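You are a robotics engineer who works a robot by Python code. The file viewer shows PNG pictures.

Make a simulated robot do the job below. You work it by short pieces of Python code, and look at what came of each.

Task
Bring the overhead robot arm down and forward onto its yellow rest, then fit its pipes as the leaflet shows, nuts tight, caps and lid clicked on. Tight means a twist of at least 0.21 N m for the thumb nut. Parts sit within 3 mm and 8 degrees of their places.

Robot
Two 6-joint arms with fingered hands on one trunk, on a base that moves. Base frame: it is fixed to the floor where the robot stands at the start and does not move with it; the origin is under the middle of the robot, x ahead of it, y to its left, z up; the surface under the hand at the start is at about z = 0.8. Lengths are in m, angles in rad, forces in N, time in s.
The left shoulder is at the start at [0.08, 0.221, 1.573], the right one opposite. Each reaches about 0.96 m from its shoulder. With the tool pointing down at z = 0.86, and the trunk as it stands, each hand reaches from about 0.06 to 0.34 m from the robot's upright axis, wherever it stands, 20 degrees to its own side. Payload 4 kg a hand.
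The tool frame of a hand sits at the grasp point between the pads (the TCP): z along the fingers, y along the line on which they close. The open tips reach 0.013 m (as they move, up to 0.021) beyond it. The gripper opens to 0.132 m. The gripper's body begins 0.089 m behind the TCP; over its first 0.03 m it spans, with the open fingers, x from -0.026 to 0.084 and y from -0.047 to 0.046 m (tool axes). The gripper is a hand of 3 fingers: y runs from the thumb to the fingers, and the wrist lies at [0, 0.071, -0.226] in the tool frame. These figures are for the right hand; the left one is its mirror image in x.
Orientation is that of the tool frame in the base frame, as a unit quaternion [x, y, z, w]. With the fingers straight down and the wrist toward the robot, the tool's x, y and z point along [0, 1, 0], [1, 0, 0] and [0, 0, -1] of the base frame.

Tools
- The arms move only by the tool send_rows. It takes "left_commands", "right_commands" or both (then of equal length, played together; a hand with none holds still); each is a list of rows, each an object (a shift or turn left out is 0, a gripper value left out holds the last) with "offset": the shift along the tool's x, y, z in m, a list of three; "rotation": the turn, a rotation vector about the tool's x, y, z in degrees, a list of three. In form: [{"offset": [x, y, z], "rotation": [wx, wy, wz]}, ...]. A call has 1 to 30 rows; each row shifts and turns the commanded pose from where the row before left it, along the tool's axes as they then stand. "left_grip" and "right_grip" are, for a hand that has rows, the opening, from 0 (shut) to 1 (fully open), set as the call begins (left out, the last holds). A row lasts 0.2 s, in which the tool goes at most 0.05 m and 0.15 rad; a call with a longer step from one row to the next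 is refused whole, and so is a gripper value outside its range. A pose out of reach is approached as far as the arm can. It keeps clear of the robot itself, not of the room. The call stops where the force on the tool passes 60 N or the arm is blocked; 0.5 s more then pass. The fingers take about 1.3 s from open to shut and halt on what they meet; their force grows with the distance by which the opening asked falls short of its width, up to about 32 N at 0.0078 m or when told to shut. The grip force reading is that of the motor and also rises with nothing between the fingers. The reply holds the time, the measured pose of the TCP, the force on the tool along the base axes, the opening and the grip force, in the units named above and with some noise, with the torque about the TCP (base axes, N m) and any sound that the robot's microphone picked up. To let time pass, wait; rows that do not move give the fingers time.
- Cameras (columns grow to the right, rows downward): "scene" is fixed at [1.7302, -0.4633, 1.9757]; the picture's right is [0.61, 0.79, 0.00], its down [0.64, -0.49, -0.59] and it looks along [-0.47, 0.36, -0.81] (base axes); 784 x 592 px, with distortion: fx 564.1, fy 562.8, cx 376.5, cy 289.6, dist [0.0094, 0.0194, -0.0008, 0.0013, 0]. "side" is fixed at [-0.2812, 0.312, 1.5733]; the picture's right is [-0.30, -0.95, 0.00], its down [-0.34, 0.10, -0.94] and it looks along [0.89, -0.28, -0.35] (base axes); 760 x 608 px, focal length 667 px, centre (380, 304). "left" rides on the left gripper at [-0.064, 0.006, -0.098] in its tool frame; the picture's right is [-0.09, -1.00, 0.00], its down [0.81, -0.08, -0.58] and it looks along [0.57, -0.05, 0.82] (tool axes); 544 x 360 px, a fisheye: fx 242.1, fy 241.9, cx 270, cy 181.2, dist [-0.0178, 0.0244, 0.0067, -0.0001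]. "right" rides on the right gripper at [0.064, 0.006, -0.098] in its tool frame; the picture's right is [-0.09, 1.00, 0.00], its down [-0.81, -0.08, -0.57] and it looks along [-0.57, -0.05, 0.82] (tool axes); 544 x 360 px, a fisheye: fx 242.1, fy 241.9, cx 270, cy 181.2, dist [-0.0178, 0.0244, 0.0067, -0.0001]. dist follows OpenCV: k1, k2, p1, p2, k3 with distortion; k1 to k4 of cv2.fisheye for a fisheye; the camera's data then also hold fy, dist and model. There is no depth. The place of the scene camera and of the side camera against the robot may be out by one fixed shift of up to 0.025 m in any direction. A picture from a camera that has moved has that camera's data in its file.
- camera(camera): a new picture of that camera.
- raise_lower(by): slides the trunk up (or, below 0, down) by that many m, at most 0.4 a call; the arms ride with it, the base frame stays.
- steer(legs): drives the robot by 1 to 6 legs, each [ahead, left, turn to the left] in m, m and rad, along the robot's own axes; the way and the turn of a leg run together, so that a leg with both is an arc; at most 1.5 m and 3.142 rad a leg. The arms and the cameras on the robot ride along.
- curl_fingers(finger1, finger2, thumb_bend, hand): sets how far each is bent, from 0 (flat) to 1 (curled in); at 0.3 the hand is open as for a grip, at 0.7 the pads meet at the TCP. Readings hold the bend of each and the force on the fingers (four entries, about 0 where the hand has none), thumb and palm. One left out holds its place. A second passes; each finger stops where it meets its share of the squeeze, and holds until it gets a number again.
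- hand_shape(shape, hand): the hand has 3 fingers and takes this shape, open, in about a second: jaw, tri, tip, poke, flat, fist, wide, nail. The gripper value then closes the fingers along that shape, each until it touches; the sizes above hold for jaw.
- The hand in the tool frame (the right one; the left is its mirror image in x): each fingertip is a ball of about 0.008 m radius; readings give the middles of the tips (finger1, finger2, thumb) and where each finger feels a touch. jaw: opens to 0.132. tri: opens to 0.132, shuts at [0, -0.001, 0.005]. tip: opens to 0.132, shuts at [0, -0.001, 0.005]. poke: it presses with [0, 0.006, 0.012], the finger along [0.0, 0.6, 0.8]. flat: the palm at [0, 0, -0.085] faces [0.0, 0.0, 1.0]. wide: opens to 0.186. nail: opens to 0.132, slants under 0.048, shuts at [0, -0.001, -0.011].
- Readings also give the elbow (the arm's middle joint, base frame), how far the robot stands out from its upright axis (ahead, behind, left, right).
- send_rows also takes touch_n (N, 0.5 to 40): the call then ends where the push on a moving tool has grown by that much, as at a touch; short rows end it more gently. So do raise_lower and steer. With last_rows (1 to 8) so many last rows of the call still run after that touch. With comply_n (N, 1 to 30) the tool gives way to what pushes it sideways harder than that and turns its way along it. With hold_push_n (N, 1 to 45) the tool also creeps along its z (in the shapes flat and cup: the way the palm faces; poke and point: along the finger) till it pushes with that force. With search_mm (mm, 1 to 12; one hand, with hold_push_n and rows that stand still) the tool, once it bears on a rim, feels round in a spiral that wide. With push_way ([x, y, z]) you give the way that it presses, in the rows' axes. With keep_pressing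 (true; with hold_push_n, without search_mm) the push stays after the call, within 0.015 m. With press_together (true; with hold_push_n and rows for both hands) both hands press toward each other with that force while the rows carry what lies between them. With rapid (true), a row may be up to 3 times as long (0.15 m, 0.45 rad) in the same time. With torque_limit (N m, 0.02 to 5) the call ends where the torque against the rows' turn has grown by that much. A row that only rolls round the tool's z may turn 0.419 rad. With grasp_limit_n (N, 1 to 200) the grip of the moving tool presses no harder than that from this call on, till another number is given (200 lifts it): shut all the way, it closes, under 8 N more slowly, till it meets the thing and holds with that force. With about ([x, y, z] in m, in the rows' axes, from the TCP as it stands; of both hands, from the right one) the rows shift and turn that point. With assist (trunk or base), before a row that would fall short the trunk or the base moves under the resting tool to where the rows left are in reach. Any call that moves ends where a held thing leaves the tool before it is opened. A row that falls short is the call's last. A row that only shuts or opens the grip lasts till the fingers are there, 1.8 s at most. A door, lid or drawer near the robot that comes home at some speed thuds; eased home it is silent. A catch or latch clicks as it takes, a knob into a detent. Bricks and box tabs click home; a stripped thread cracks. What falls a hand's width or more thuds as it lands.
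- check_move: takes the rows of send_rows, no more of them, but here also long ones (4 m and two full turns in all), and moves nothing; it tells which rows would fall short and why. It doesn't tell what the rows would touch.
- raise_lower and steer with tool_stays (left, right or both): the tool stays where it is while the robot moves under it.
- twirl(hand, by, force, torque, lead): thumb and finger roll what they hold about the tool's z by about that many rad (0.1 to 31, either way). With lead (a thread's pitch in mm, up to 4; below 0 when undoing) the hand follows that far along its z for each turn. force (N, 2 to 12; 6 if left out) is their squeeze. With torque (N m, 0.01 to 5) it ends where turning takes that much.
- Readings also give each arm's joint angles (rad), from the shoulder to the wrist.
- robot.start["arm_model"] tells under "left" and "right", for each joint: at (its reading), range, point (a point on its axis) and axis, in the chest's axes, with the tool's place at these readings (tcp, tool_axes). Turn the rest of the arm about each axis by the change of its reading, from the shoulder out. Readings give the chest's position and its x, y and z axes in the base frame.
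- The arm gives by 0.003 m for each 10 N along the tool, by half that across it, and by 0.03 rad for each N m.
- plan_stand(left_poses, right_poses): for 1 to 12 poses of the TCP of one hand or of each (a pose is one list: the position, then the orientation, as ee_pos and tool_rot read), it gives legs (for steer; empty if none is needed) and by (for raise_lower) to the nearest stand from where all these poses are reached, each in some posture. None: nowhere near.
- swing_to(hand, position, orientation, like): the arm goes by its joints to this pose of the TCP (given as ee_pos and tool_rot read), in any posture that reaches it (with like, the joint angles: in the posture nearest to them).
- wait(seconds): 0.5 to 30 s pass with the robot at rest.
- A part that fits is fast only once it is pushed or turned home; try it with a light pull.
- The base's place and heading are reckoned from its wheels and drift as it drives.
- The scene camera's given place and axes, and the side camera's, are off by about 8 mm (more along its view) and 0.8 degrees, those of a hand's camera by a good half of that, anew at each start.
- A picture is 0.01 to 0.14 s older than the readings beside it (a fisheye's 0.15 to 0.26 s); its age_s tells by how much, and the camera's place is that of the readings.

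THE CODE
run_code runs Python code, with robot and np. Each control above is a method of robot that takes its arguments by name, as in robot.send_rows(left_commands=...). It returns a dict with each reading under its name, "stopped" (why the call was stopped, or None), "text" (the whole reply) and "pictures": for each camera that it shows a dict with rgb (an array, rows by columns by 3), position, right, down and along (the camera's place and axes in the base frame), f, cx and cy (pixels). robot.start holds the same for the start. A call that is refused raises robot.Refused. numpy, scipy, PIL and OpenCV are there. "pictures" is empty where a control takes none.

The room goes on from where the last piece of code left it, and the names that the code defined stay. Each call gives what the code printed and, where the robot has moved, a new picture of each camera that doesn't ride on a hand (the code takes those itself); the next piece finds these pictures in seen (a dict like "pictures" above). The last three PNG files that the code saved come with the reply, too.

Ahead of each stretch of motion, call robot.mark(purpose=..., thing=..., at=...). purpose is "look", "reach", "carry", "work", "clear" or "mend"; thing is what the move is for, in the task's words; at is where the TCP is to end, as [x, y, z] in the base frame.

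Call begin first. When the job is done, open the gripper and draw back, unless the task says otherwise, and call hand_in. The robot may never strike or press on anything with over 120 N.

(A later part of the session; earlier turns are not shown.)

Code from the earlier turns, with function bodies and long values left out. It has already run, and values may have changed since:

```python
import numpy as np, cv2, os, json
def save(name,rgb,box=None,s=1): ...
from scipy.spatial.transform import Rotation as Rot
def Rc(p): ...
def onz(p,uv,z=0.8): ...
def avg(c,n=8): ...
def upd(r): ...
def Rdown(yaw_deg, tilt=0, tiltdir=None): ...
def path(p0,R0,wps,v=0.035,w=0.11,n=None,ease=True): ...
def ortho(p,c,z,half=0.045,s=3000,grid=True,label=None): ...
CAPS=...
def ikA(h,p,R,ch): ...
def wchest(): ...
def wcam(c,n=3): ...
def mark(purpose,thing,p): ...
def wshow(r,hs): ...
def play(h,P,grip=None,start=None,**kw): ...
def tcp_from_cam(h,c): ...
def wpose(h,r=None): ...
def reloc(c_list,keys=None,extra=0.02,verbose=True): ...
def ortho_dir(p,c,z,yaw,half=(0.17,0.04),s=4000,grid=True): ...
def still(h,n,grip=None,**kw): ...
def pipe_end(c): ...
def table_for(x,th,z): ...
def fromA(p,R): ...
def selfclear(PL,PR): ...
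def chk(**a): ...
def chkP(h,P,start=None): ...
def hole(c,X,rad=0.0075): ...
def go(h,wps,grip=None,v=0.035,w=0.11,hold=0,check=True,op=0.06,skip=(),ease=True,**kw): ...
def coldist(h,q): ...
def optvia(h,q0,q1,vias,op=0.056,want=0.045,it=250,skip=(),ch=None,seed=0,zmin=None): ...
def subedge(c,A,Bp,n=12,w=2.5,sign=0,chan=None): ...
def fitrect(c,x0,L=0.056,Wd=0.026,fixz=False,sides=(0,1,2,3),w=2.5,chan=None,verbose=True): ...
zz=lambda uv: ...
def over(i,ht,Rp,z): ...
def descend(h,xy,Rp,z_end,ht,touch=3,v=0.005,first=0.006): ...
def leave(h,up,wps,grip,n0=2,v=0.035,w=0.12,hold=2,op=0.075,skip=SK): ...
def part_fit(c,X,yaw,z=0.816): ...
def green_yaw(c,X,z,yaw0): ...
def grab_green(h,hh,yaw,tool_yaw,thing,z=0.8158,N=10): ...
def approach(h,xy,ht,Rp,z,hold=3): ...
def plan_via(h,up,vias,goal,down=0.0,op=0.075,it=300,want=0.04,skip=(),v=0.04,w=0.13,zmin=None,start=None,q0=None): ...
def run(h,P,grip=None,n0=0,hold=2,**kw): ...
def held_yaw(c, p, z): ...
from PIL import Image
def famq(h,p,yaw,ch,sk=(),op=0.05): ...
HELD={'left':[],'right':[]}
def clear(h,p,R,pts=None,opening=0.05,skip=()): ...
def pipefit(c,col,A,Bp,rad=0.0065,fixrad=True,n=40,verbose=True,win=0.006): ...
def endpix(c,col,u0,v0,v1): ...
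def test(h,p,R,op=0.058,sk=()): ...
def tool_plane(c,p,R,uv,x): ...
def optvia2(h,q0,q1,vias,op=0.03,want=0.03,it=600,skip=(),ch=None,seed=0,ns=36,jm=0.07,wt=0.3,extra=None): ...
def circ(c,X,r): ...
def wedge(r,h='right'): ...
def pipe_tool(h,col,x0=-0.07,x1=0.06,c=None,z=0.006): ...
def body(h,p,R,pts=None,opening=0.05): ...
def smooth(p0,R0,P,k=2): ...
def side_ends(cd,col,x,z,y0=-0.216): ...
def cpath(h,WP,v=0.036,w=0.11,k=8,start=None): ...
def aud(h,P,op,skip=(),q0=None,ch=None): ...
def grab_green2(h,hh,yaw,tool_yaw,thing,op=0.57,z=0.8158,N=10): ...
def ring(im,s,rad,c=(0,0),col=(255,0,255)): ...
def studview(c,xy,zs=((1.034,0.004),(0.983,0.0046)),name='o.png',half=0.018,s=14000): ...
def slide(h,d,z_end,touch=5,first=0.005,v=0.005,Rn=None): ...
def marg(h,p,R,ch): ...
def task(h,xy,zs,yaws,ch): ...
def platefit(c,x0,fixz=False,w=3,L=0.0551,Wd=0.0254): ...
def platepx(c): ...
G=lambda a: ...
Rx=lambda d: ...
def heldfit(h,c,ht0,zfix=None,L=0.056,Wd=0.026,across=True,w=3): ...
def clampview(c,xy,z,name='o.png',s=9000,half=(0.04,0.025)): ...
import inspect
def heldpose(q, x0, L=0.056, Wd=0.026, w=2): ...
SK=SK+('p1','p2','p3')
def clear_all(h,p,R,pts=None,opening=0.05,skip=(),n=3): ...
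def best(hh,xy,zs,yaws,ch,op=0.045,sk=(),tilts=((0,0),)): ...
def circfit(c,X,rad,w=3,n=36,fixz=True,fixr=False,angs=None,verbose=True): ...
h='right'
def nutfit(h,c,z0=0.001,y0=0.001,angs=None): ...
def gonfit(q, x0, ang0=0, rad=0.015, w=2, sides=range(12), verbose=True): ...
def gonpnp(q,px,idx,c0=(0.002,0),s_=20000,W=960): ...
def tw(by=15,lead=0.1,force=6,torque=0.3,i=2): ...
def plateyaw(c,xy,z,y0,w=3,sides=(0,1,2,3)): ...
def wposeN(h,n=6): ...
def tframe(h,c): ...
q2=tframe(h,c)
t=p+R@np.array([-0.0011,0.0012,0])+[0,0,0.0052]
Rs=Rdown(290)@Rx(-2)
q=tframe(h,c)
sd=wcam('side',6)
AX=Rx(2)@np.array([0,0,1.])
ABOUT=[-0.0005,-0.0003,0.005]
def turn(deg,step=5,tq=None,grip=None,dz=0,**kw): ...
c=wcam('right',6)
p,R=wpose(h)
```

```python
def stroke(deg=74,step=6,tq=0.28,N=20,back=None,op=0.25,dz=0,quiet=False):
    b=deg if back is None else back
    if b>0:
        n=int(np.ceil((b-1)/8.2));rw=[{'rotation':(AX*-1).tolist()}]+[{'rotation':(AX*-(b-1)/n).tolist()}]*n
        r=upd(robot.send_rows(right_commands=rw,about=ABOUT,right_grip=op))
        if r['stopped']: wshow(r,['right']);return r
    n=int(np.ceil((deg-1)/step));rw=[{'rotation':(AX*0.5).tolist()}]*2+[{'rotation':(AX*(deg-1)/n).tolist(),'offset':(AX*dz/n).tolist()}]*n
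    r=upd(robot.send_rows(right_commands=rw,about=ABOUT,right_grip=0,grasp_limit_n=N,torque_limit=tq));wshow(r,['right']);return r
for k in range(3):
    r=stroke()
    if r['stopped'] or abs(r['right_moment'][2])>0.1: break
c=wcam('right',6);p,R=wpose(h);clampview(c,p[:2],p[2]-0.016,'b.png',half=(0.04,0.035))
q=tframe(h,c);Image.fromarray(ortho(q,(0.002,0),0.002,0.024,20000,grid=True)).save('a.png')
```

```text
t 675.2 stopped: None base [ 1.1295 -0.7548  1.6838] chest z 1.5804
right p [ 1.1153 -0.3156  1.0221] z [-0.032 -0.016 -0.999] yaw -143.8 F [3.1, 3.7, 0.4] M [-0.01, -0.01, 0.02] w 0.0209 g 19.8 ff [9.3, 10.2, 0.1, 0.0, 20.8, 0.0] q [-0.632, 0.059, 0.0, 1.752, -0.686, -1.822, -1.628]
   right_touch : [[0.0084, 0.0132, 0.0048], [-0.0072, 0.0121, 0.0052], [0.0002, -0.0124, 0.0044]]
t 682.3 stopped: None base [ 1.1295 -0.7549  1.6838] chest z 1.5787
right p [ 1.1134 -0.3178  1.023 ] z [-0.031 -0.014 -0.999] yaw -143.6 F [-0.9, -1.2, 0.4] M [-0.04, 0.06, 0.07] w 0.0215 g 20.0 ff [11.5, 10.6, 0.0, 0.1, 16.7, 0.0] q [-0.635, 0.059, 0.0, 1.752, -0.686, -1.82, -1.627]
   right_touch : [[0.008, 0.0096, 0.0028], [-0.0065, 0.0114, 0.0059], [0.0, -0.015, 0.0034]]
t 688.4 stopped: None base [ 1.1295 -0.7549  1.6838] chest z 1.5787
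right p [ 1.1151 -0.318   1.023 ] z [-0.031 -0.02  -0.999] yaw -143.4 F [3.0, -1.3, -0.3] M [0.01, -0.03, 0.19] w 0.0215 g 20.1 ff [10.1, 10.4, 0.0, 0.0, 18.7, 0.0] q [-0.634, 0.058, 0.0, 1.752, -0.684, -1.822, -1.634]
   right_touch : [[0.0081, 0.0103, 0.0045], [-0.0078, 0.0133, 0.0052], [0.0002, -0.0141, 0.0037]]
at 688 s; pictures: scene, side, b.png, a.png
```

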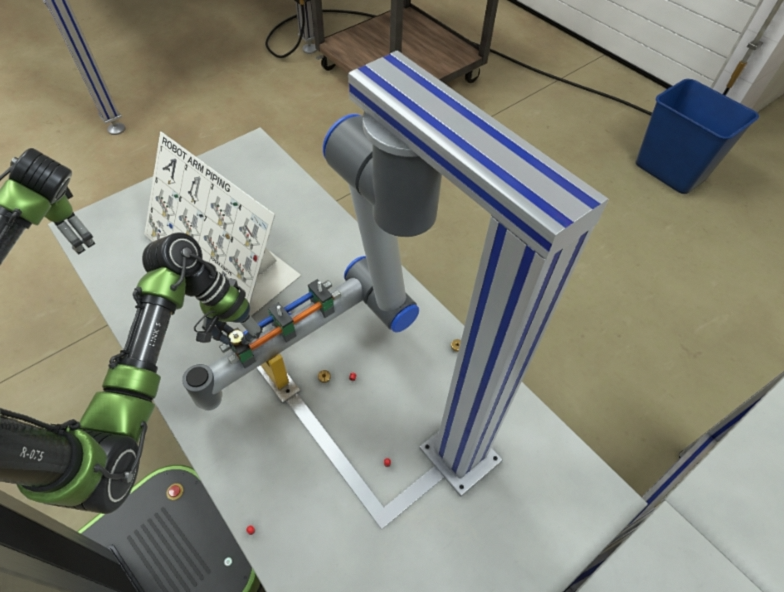

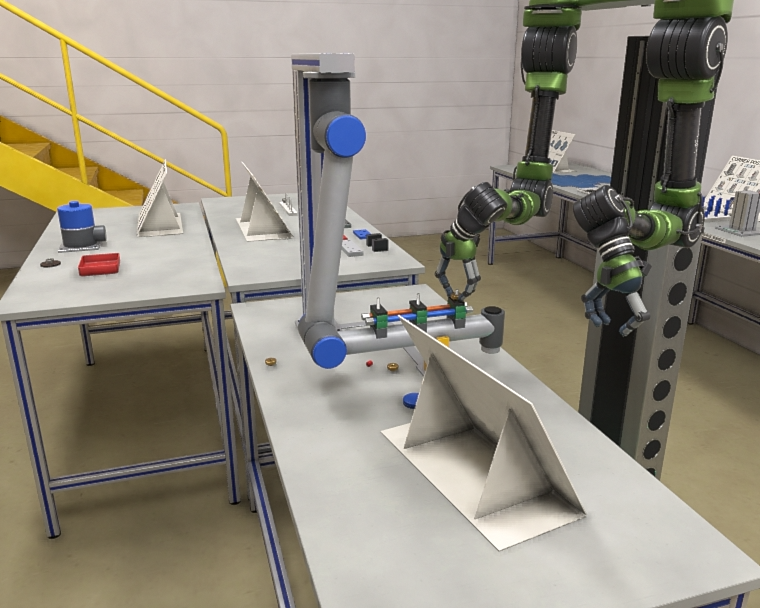

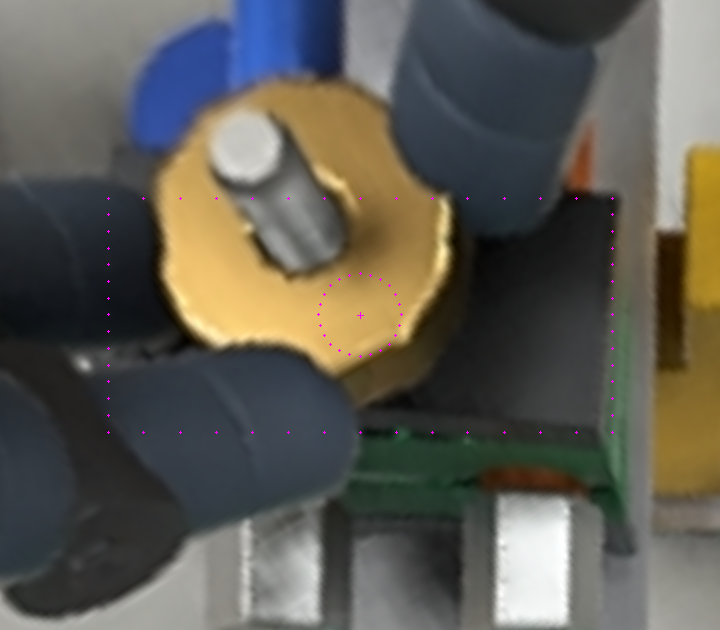

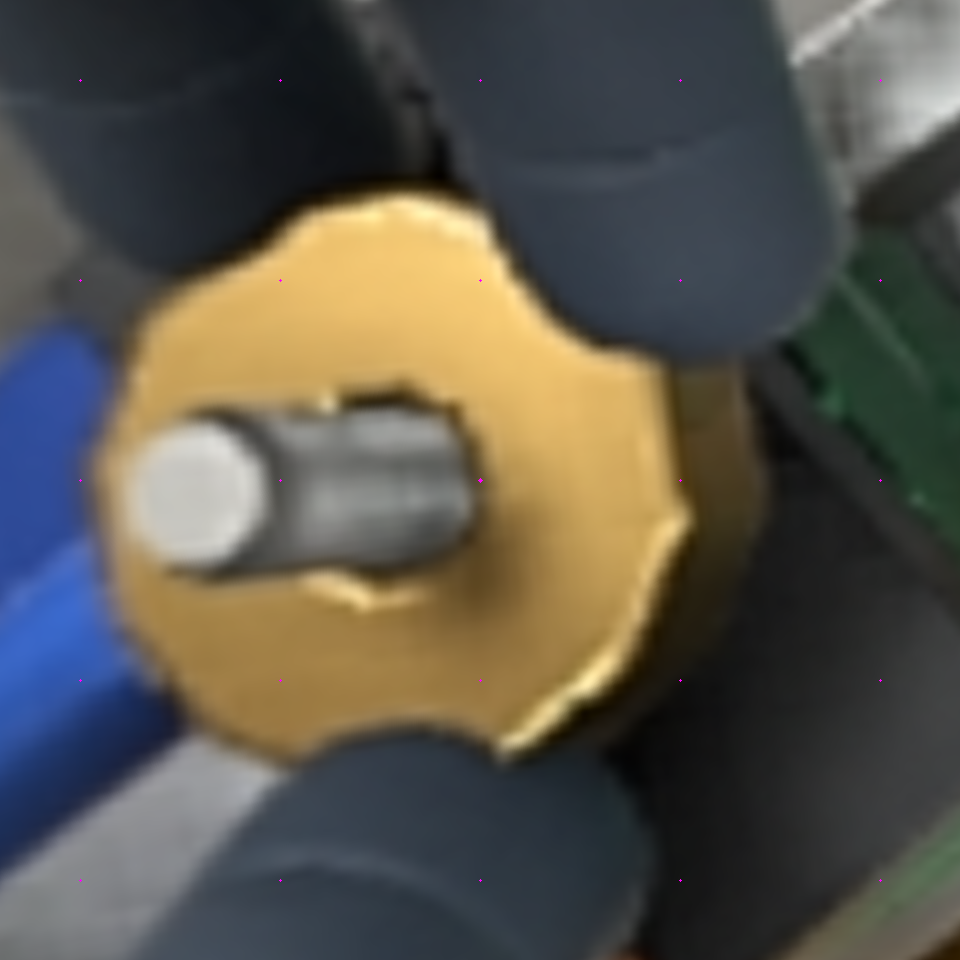

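```python
c=wcam('right',12);p,R=wpose(h)
xp=fitrect(c,[p[0]+0.0003,p[1]+0.003,p[2]-0.016,np.radians(-5.5)],L=0.056,Wd=0.026,fixz=True,w=2,sides=(0,1,2))
im=ortho(c,(p[0]+0.008,p[1]),p[2]-0.016,(0.04,0.03),12000,grid=False).astype(np.float32)
Image.fromarray(np.clip(255*(im/255)**0.6,0,255).astype(np.uint8)).save('a.png')
sc=wcam('scene',10);Image.fromarray(ortho(sc,(1.115,-0.2165),1.007,(0.06,0.14),3500,grid=False)).save('b.png')
```

```text
rect [ 1.1149 -0.3152  1.007 ] yaw -4.87 med res 0.13 [6, 12, 4]
at 688 s; pictures: a.png, b.png
```

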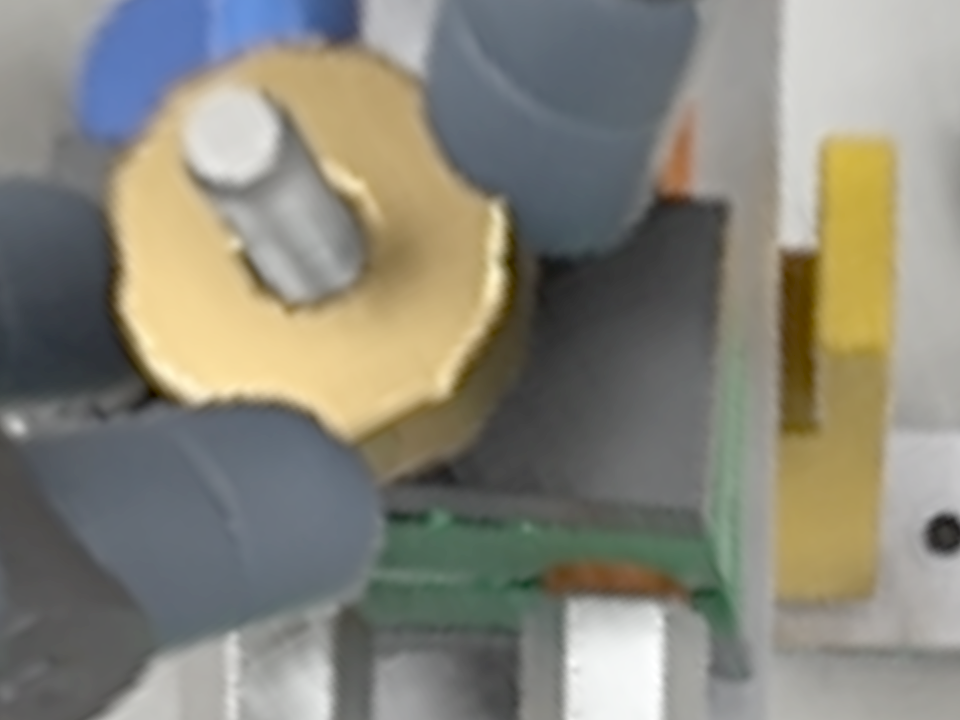

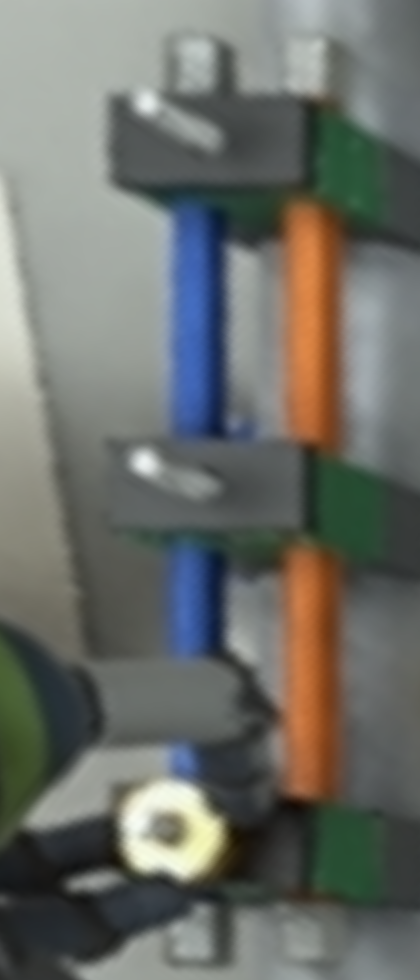

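```python
b=70;n=9
r=upd(robot.send_rows(right_commands=[{'rotation':(AX*-1).tolist()}]+[{'rotation':(AX*-(b-1)/n).tolist(),'offset':[0,0,0.0005/n]}]*n,about=ABOUT,right_grip=0.25));wshow(r,[h])
r=stroke(deg=70,step=4,tq=0.28,N=26,back=0)
r=still(h,2);print(r['right_moment'])
c=wcam('right',10);p,R=wpose(h);clampview(c,p[:2],p[2]-0.0155,'b.png',half=(0.04,0.035))
xp=fitrect(c,[p[0]+0.0003,p[1]+0.002,p[2]-0.0155,np.radians(-5)],L=0.056,Wd=0.026,fixz=True,w=3,sides=(0,1,2))
q=tframe(h,c);Image.fromarray(ortho(q,(0.002,0),0.002,0.024,20000,grid=True)).save('a.png')
```

```text
t 690.9 stopped: None base [ 1.1295 -0.7549  1.6838] chest z 1.5788
right p [ 1.1145 -0.3162  1.0225] z [ 0.009 -0.034 -0.999] yaw -73.5 F [0.8, -0.5, 0.2] M [-0.02, 0.01, -0.03] w 0.0331 g 0.0 ff [0.0, 0.0, 0.1, 0.0, 0.1, 0.0] q [-0.527, -0.096, 0.0, 1.918, -0.23, -1.197, -2.772]
t 695.4 stopped: stopped in row 15 (right hand): the torque grew by the amount asked; the commanded pose is now the measured one base [ 1.1294 -0.7549  1.6838] chest z 1.5788
right p [ 1.1164 -0.3185  1.0213] z [-0.017 -0.028 -0.999] yaw -120.4 F [2.3, -0.5, -1.0] M [0.0, 0.0, 0.21] w 0.022 g 26.0 ff [17.6, 16.7, 0.1, 0.0, 25.1, 0.1] q [-0.625, -0.007, 0.0, 1.826, -0.63, -1.585, -1.957]
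   right_touch : [[0.0085, 0.0094, 0.0044], [-0.0076, 0.0122, 0.0043], [0.0002, -0.0144, 0.0031]]
   stopped in row 15 (right hand) : the torque grew by the amount asked; the commanded pose is now the measured one
t 695.9 stopped: None base [ 1.1294 -0.7548  1.6838] chest z 1.5788
right p [ 1.1164 -0.3184  1.0212] z [-0.018 -0.028 -0.999] yaw -120.4 F [1.9, 1.4, -0.2] M [-0.02, -0.02, 0.2] w 0.022 g 25.4 ff [17.2, 16.7, 0.0, 0.0, 25.5, 0.1] q [-0.625, -0.009, 0.0, 1.826, -0.63, -1.585, -1.955]
   left_mean force : [-0.35, 0.01, 0.03]
   right_mean force : [2.11, 0.87, -0.01]
   right_touch : [[0.0083, 0.009, 0.004], [-0.0075, 0.0138, 0.0049], [-0.0003, -0.0143, 0.0031]]
  tips [[0.0123, 0.0122, 0.0038], [-0.0119, 0.0169, 0.0049], [-0.0003, -0.0199, 0.0031]]
[-0.02, -0.02, 0.2]
rect [ 1.1151 -0.3156  1.0057] yaw -4.54 med res 0.14 [3, 7, 7]
at 696 s; pictures: scene, side, b.png, a.png
```

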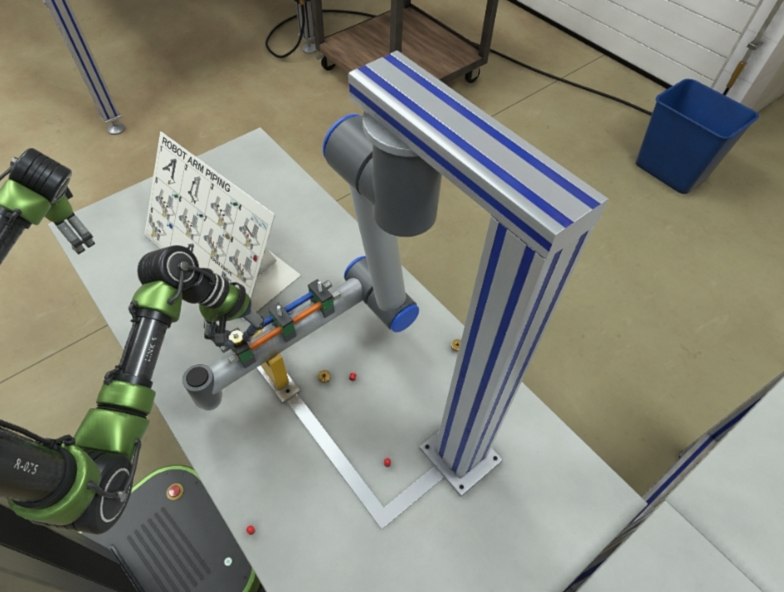

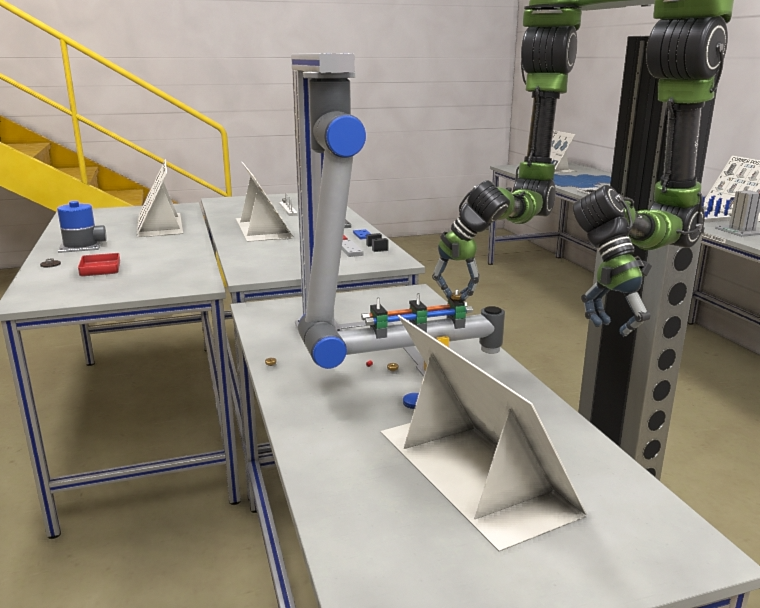

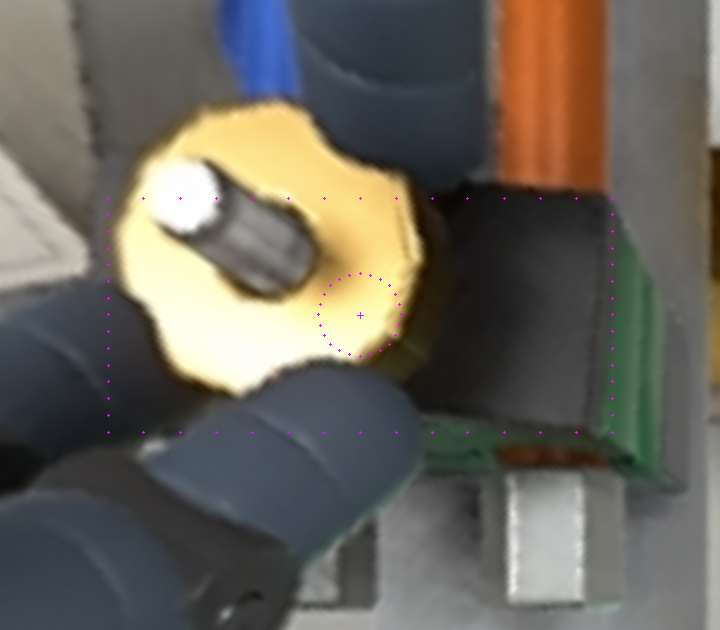

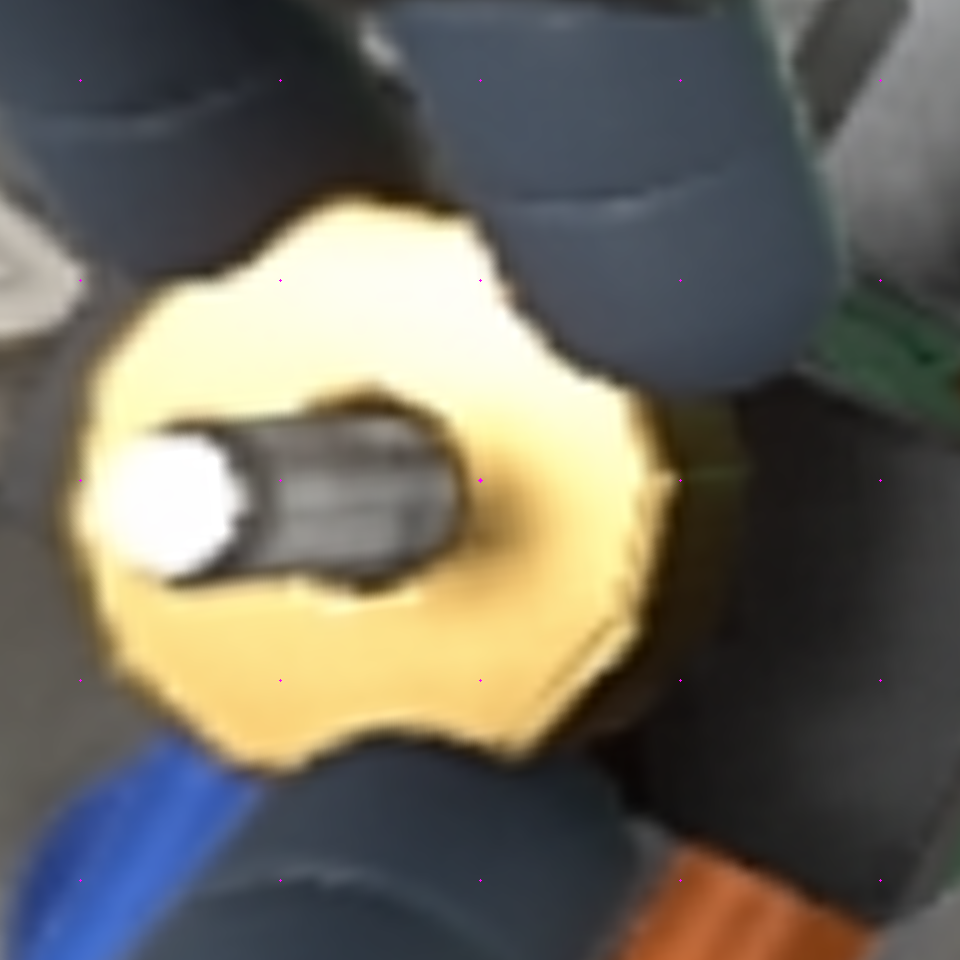

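```python
r=turn(22,3,0.13)
M=[r['right_moment'][2]]
r=still(h,2);M.append(r['right_moment'][2]);print(M)
c=wcam('right',10);p,R=wpose(h);clampview(c,p[:2],p[2]-0.0155,'b.png',half=(0.04,0.035))
xp=fitrect(c,[p[0]+0.0003,p[1]+0.002,p[2]-0.0155,np.radians(-5)],L=0.056,Wd=0.026,fixz=True,w=3,sides=(0,1,2))
q=tframe(h,c);Image.fromarray(ortho(q,(0.002,0),0.002,0.024,20000,grid=True)).save('a.png')
```

```text
t 697.2 stopped: stopped in row 4 (right hand): the torque grew by the amount asked; the commanded pose is now the measured one base [ 1.1295 -0.7549  1.6838] chest z 1.5787
right p [ 1.118  -0.3177  1.0221] z [-0.023 -0.03  -0.999] yaw -126.8 F [1.5, 0.9, -0.2] M [0.05, -0.03, 0.16] w 0.0221 g 25.9 ff [17.1, 18.0, 0.0, 0.0, 26.4, 0.0] q [-0.63, 0.01, 0.0, 1.806, -0.651, -1.649, -1.866]
   right_touch : [[0.008, 0.0088, 0.0038], [-0.0078, 0.0128, 0.0043], [0.0002, -0.0136, 0.0024]]
   stopped in row 4 (right hand) : the torque grew by the amount asked; the commanded pose is now the measured one
t 697.7 stopped: None base [ 1.1295 -0.7548  1.6838] chest z 1.5788
right p [ 1.1179 -0.3177  1.0221] z [-0.022 -0.029 -0.999] yaw -126.8 F [2.4, 1.3, 0.2] M [0.03, -0.01, 0.21] w 0.0221 g 25.4 ff [16.9, 18.1, 0.0, 0.0, 26.4, 0.0] q [-0.63, 0.009, 0.0, 1.806, -0.651, -1.651, -1.866]
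   left_mean force : [-0.08, 0.41, -0.5]
   right_mean force : [1.95, 1.18, -0.22]
   right_touch : [[0.0079, 0.0101, 0.0033], [-0.0079, 0.0127, 0.0042], [-0.0001, -0.0143, 0.003]]
  tips [[0.0123, 0.0122, 0.0038], [-0.0119, 0.0169, 0.0049], [-0.0003, -0.0199, 0.0031]]
[0.16, 0.21]
rect [ 1.1182 -0.3146  1.0066] yaw -4.88 med res 0.23 [6, 3, 7]
at 698 s; pictures: scene, side, b.png, a.png
```

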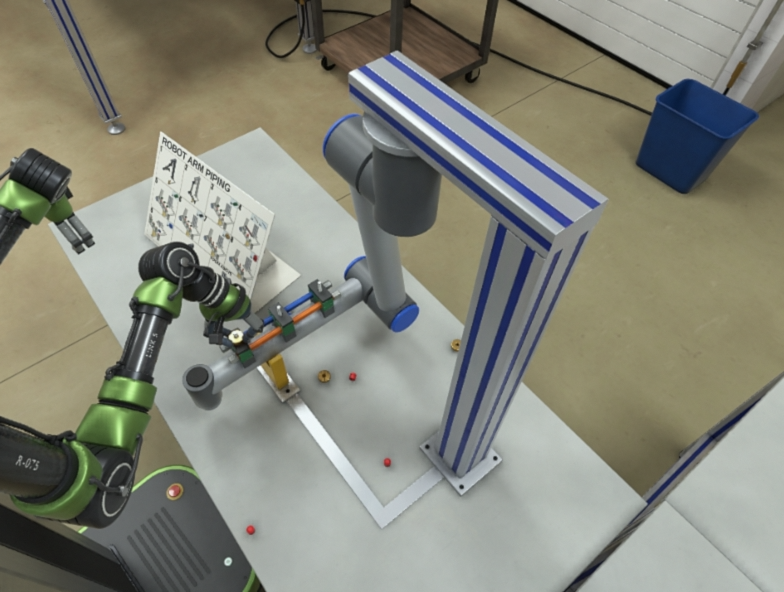

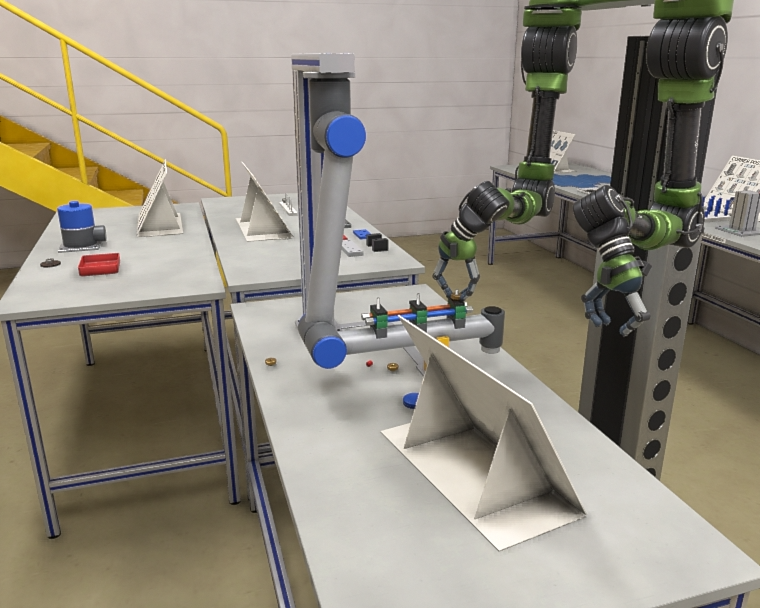

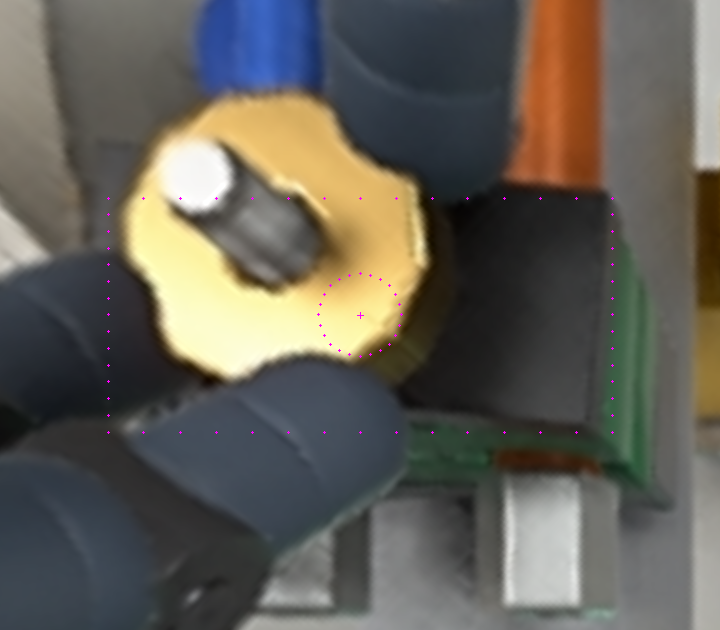

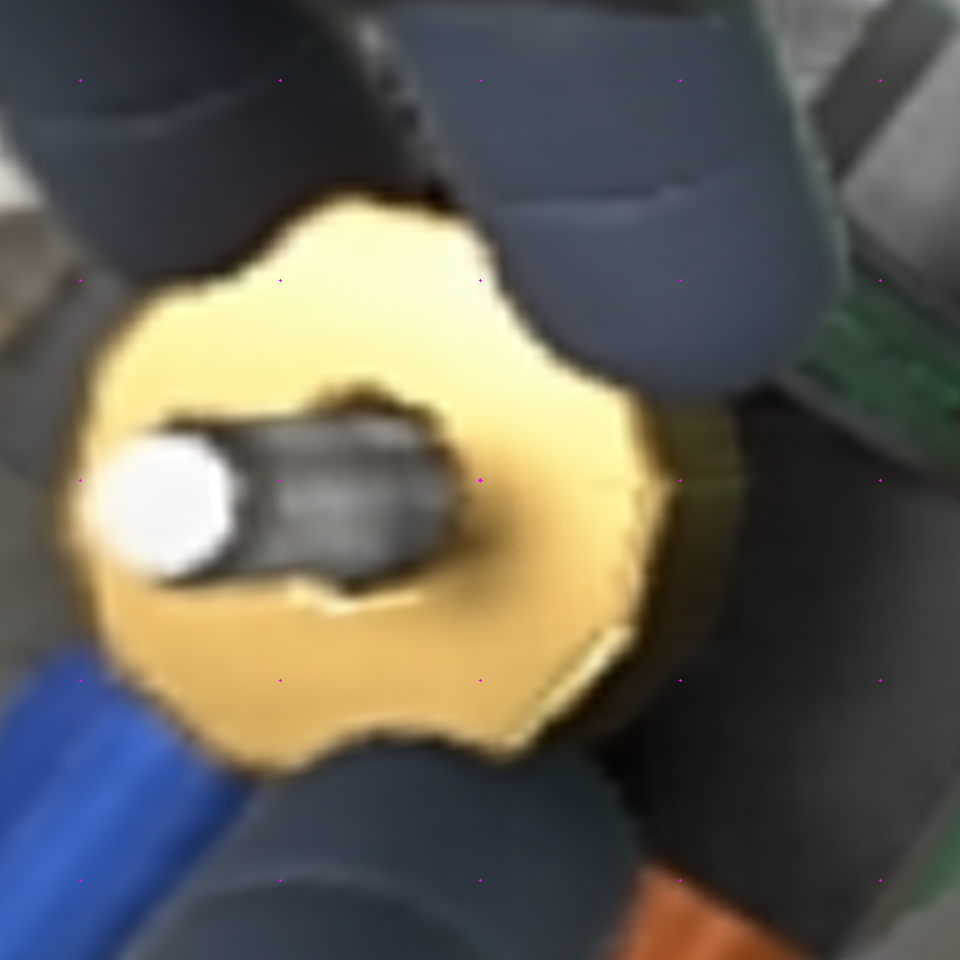

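```python
r=turn(12,2,0.3)
M=[r['right_moment'][2]]
for _ in range(3): M.append(robot.camera(camera='right').get('right_moment',[0,0,np.nan])[2])
r=still(h,2);M.append(r['right_moment'][2]);print(M)
c=wcam('right',10);p,R=wpose(h)
xp=fitrect(c,[p[0]+0.0003,p[1]+0.002,p[2]-0.0155,np.radians(-5)],L=0.056,Wd=0.026,fixz=True,w=3,sides=(0,1,2))
q=tframe(h,c);Image.fromarray(ortho(q,(0.002,0),0.002,0.024,20000,grid=True)).save('a.png');print([l for l in r['text'].split('\n') if 'sound' in l or 'hear' in l])
```

```text
t 700.3 stopped: None base [ 1.1295 -0.7549  1.6838] chest z 1.58
right p [ 1.1168 -0.3198  1.0221] z [-0.026 -0.027 -0.999] yaw -138.4 F [1.9, -0.6, 2.5] M [0.02, 0.03, 0.35] w 0.0213 g 26.0 ff [18.7, 18.1, 0.0, 0.1, 25.6, 0.0] q [-0.632, 0.044, 0.0, 1.766, -0.679, -1.772, -1.707]
   right_touch : [[0.0078, 0.0082, 0.0045], [-0.0088, 0.0133, 0.0051], [0.0001, -0.0159, 0.0033]]
t 700.8 stopped: None base [ 1.1295 -0.7549  1.6838] chest z 1.58
right p [ 1.1164 -0.3194  1.0219] z [-0.026 -0.028 -0.999] yaw -138.6 F [2.6, -1.6, 2.3] M [0.0, 0.0, 0.32] w 0.0214 g 26.2 ff [18.2, 18.4, 0.0, 0.0, 24.9, 0.1] q [-0.632, 0.045, 0.0, 1.765, -0.677, -1.773, -1.703]
   left_mean force : [0.24, -0.18, 0.07]
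   right_mean force : [2.0, -2.01, 2.88]
   right_touch : [[0.008, 0.0092, 0.0041], [-0.0095, 0.0134, 0.0044], [0.0001, -0.0153, 0.003]]
  tips [[0.0124, 0.0112, 0.0045], [-0.0119, 0.0169, 0.0049], [-0.0003, -0.0199, 0.0031]]
[0.35, nan, nan, nan, 0.32]
rect [ 1.118  -0.3174  1.0064] yaw -5.84 med res 0.39 [3, 8, 5]
[]
at 701 s; pictures: scene, side, a.png
```

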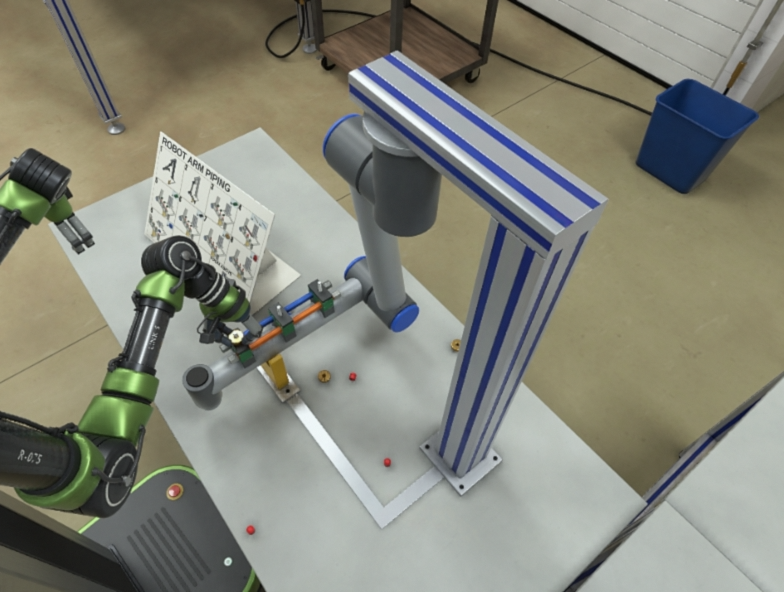

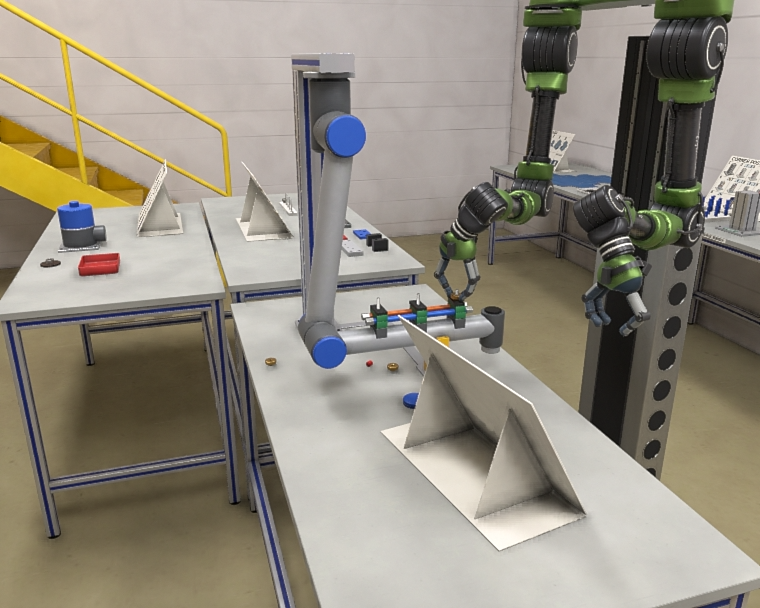

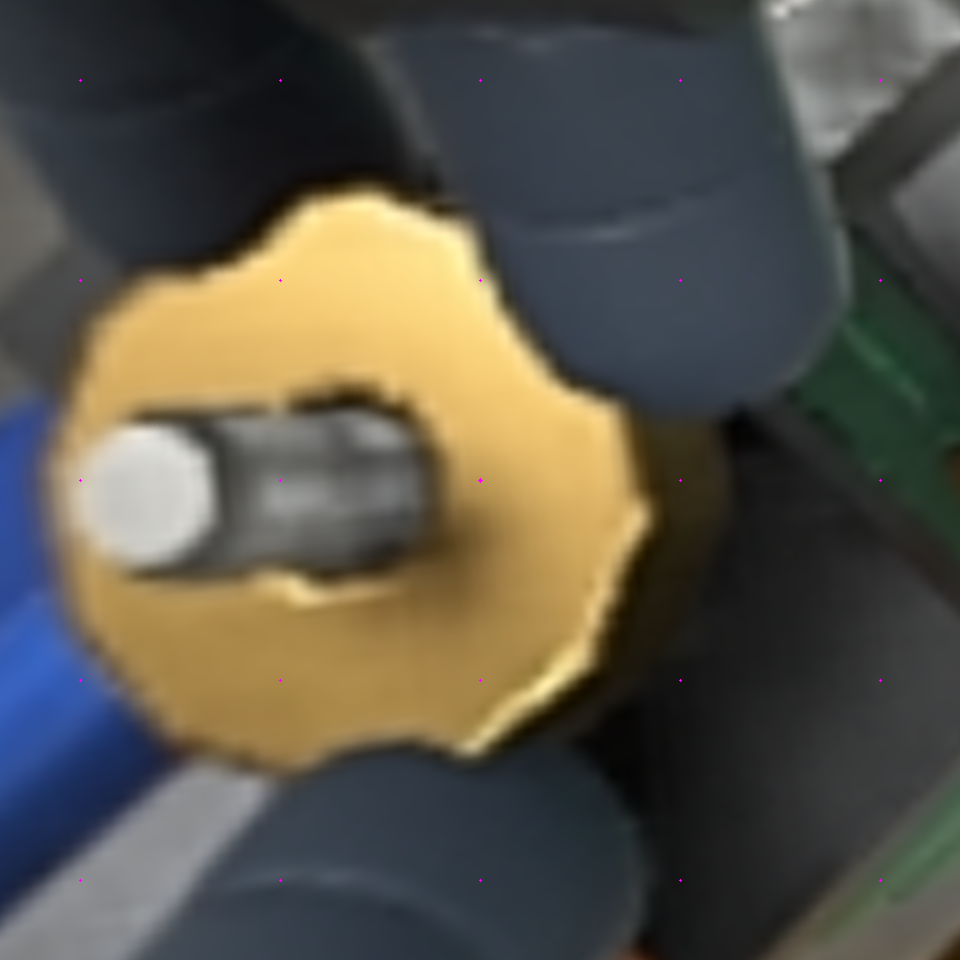

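```python
HELD['right']=[];ch=wchest();n1=np.array([1.1946,-0.181])
CAPS['n3']=(np.array([1.115,-0.317,1.014]),np.array([1.115,-0.317,1.015]),0.016);SK=SK+('n3',)
for yaw in (265,270,275,280):
    for z in (0.814,0.86,0.92):
        R=Rdown(yaw)@Rx(-2);sol=[s for s in ikA(h,np.r_[n1,z],R,ch) if s[0][5]<0]
        print(yaw,z,clear_all(h,np.r_[n1,z],R,sol[0][2] if sol else None,0.042,n=4),[s[0].round(2)[[3,4,5,6]].tolist() for s in sol])
```

```text
265 0.814 [('hand-c2', -0.0), ('hand-u2', 0.001), ('hand-p2', 0.002), ('hand-fore', 0.004)] [[0.75, -0.53, -0.52, -2.32]]
265 0.86 [('hand-p2', 0.006), ('hand-u2', 0.007), ('hand-c2', 0.008), ('hand-orange', 0.01)] [[1.04, -0.41, -0.7, -2.48]]
265 0.92 [('fing-c2', 0.016), ('hand-p2', 0.021), ('hand-orange', 0.024), ('fing-p2', 0.024)] [[1.3, -0.33, -0.89, -2.58]]
270 0.814 [('hand-c2', 0.002), ('hand-fore', 0.004), ('hand-u2', 0.004), ('hand-p2', 0.004)] [[0.77, -0.44, -0.49, -2.49]]
270 0.86 [('hand-p2', 0.007), ('hand-c2', 0.008), ('hand-u2', 0.008), ('hand-orange', 0.011)] [[1.05, -0.32, -0.67, -2.62]]
270 0.92 [('fing-c2', 0.02), ('hand-p2', 0.021), ('hand-orange', 0.024), ('hand-u2', 0.024)] [[1.31, -0.26, -0.86, -2.7]]
275 0.814 [('hand-fore', 0.003), ('hand-c2', 0.004), ('hand-u2', 0.006), ('hand-p2', 0.007)] [[0.78, -0.32, -0.46, -2.67]]
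275 0.86 [('hand-p2', 0.007), ('hand-c2', 0.008), ('hand-u2', 0.009), ('hand-orange', 0.01)] [[1.06, -0.23, -0.64, -2.77]]
275 0.92 [('hand-p2', 0.02), ('hand-orange', 0.024), ('hand-u2', 0.024), ('fing-c2', 0.025)] [[1.32, -0.19, -0.84, -2.83]]
280 0.814 [('hand-fore', 0.003), ('hand-c2', 0.005), ('hand-u2', 0.009), ('hand-p2', 0.009)] [[0.78, -0.19, -0.44, -2.87]]
280 0.86 [('hand-c2', 0.008), ('hand-p2', 0.008), ('hand-u2', 0.009), ('hand-orange', 0.01)] [[1.06, -0.13, -0.63, -2.93]]
280 0.92 [('hand-p2', 0.02), ('fing-c1', 0.023), ('hand-orange', 0.024), ('hand-u2', 0.024)] [[1.32, -0.11, -0.83, -2.97]]
at 701 s; pictures: none, as the robot has not moved
```

```python
p,R=wpose(h);mark('clear','thumb nut on stud 3',p+[0,0,0.04])
P0=[(p+[-0.001,0.001,0.0005],R),(p+[-0.001,0.001,0.004],R)]+path(p+[-0.001,0.001,0.004],R,[(p+[0,0.001,0.042],Rdown(232))],v=0.015,ease=False)
r=play(h,P0,grip=0.32,start=(p,R))
c=wcam('right',8);p,R=wpose(h);clampview(c,(1.1155,-0.3165),1.007,'b.png',half=(0.04,0.035))
xp=fitrect(c,[1.1155,-0.3162,1.007,np.radians(-5)],L=0.056,Wd=0.026,fixz=True,w=3)
Rg=Rdown(273)@Rx(-2)
P=cpath(h,[((1.17,-0.28,1.075),245),((1.225,-0.21,1.03),265),((1.218,-0.185,0.92),272),((1.205,-0.181,0.86),Rg),((1.198,-0.181,0.836),Rg)],v=0.03,w=0.1,k=6)
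aud(h,P,0.042);print(chkP(h,P))
```

```text
t 702.3 stopped: None base [ 1.1294 -0.7548  1.6838] chest z 1.58
right p [ 1.1163 -0.3184  1.0632] z [-0.001  0.007 -1.   ] yaw -128.7 F [0.9, -0.1, 0.1] M [0.01, -0.01, 0.03] w 0.0442 g 0.0 ff [0.0, 0.1, 0.0, 0.0, 0.0, 0.1] q [-0.653, 0.028, 0.0, 1.899, -0.71, -1.756, -1.895]
rect [ 1.1133 -0.3151  1.007 ] yaw -3.6 med res 0.2 [7, 5, 12]
right 15 clear [23, 25, 38, 53, 69, 67, 62, 56, 50, 50, 36, 27, 18, 10, 6] (0.006, 'hand-c2') ikerr 0.0 jm 0.2 col 0.192 dq 0.14 qend [-0.2   0.26  0.    0.93 -0.3  -0.56 -2.67]
True
at 702 s; pictures: scene, side, b.png
```

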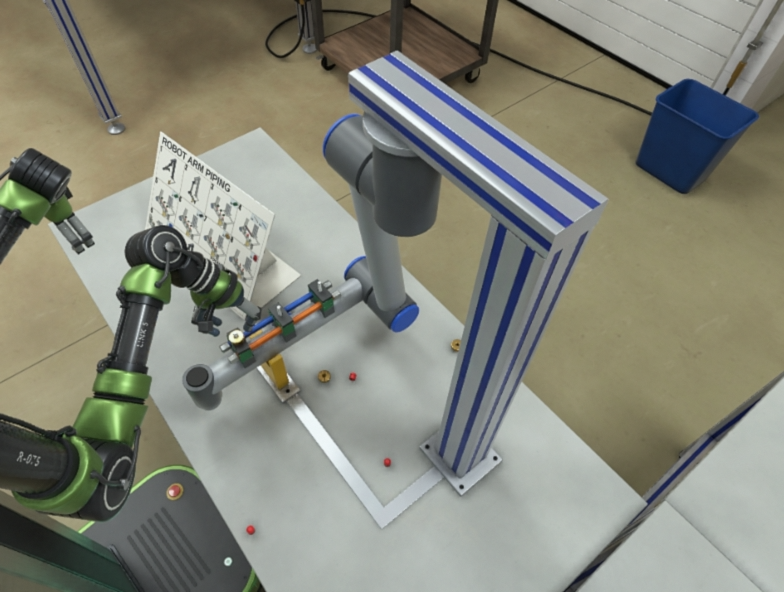

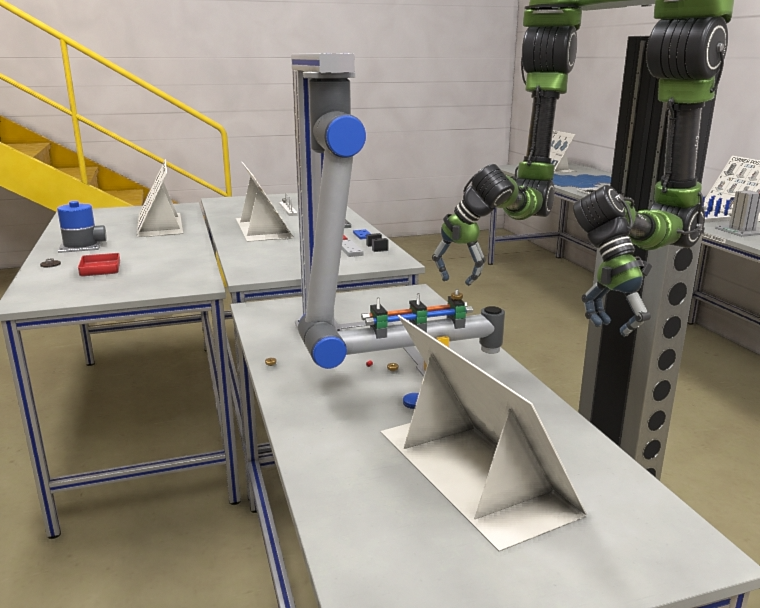

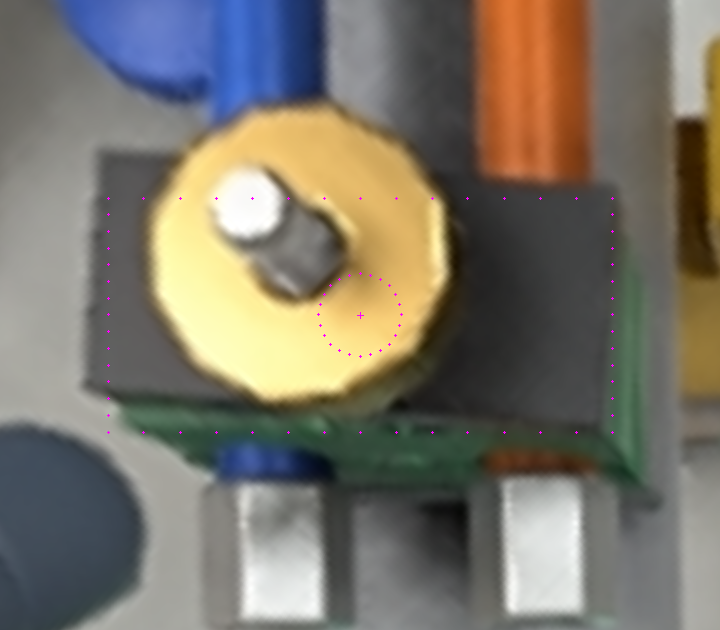

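```python
mark('reach','thumb nut for stud 2',np.r_[n1,0.814])
r=play(h,P+[P[-1]]*2)
c=wcam('right',6);p,R=wpose(h);save('b.png',c['rgb'],None,2)
u=hole(c,np.r_[n1,0.814],0.006);nx=onz(c,u,0.8135);print(nx)
Image.fromarray(ortho(c,nx[:2],0.8135,0.03,10000)).save('a.png')
sc=wcam('scene',4);save('c.png',sc['rgb'],(220,250,380,410),6)
```

```text
t 706.4 stopped: None base [ 1.1295 -0.7549  1.6838] chest z 1.5792
right p [ 1.1984 -0.1803  0.8365] z [ 0.005 -0.036 -0.999] yaw -87.1 F [-0.2, -0.1, 0.5] M [-0.02, -0.01, 0.0] w 0.0441 g 0.2 ff [0.0, 0.0, 0.0, 0.0, 0.0, 0.0] q [-0.211, 0.232, 0.0, 0.976, -0.309, -0.583, -2.667]
   left_mean force : [-0.08, 0.1, 0.17]
   right_mean force : [0.08, 0.07, -0.31]
[ 1.1952 -0.179   0.8135]
at 706 s; pictures: scene, side, b.png, a.png, c.png
```

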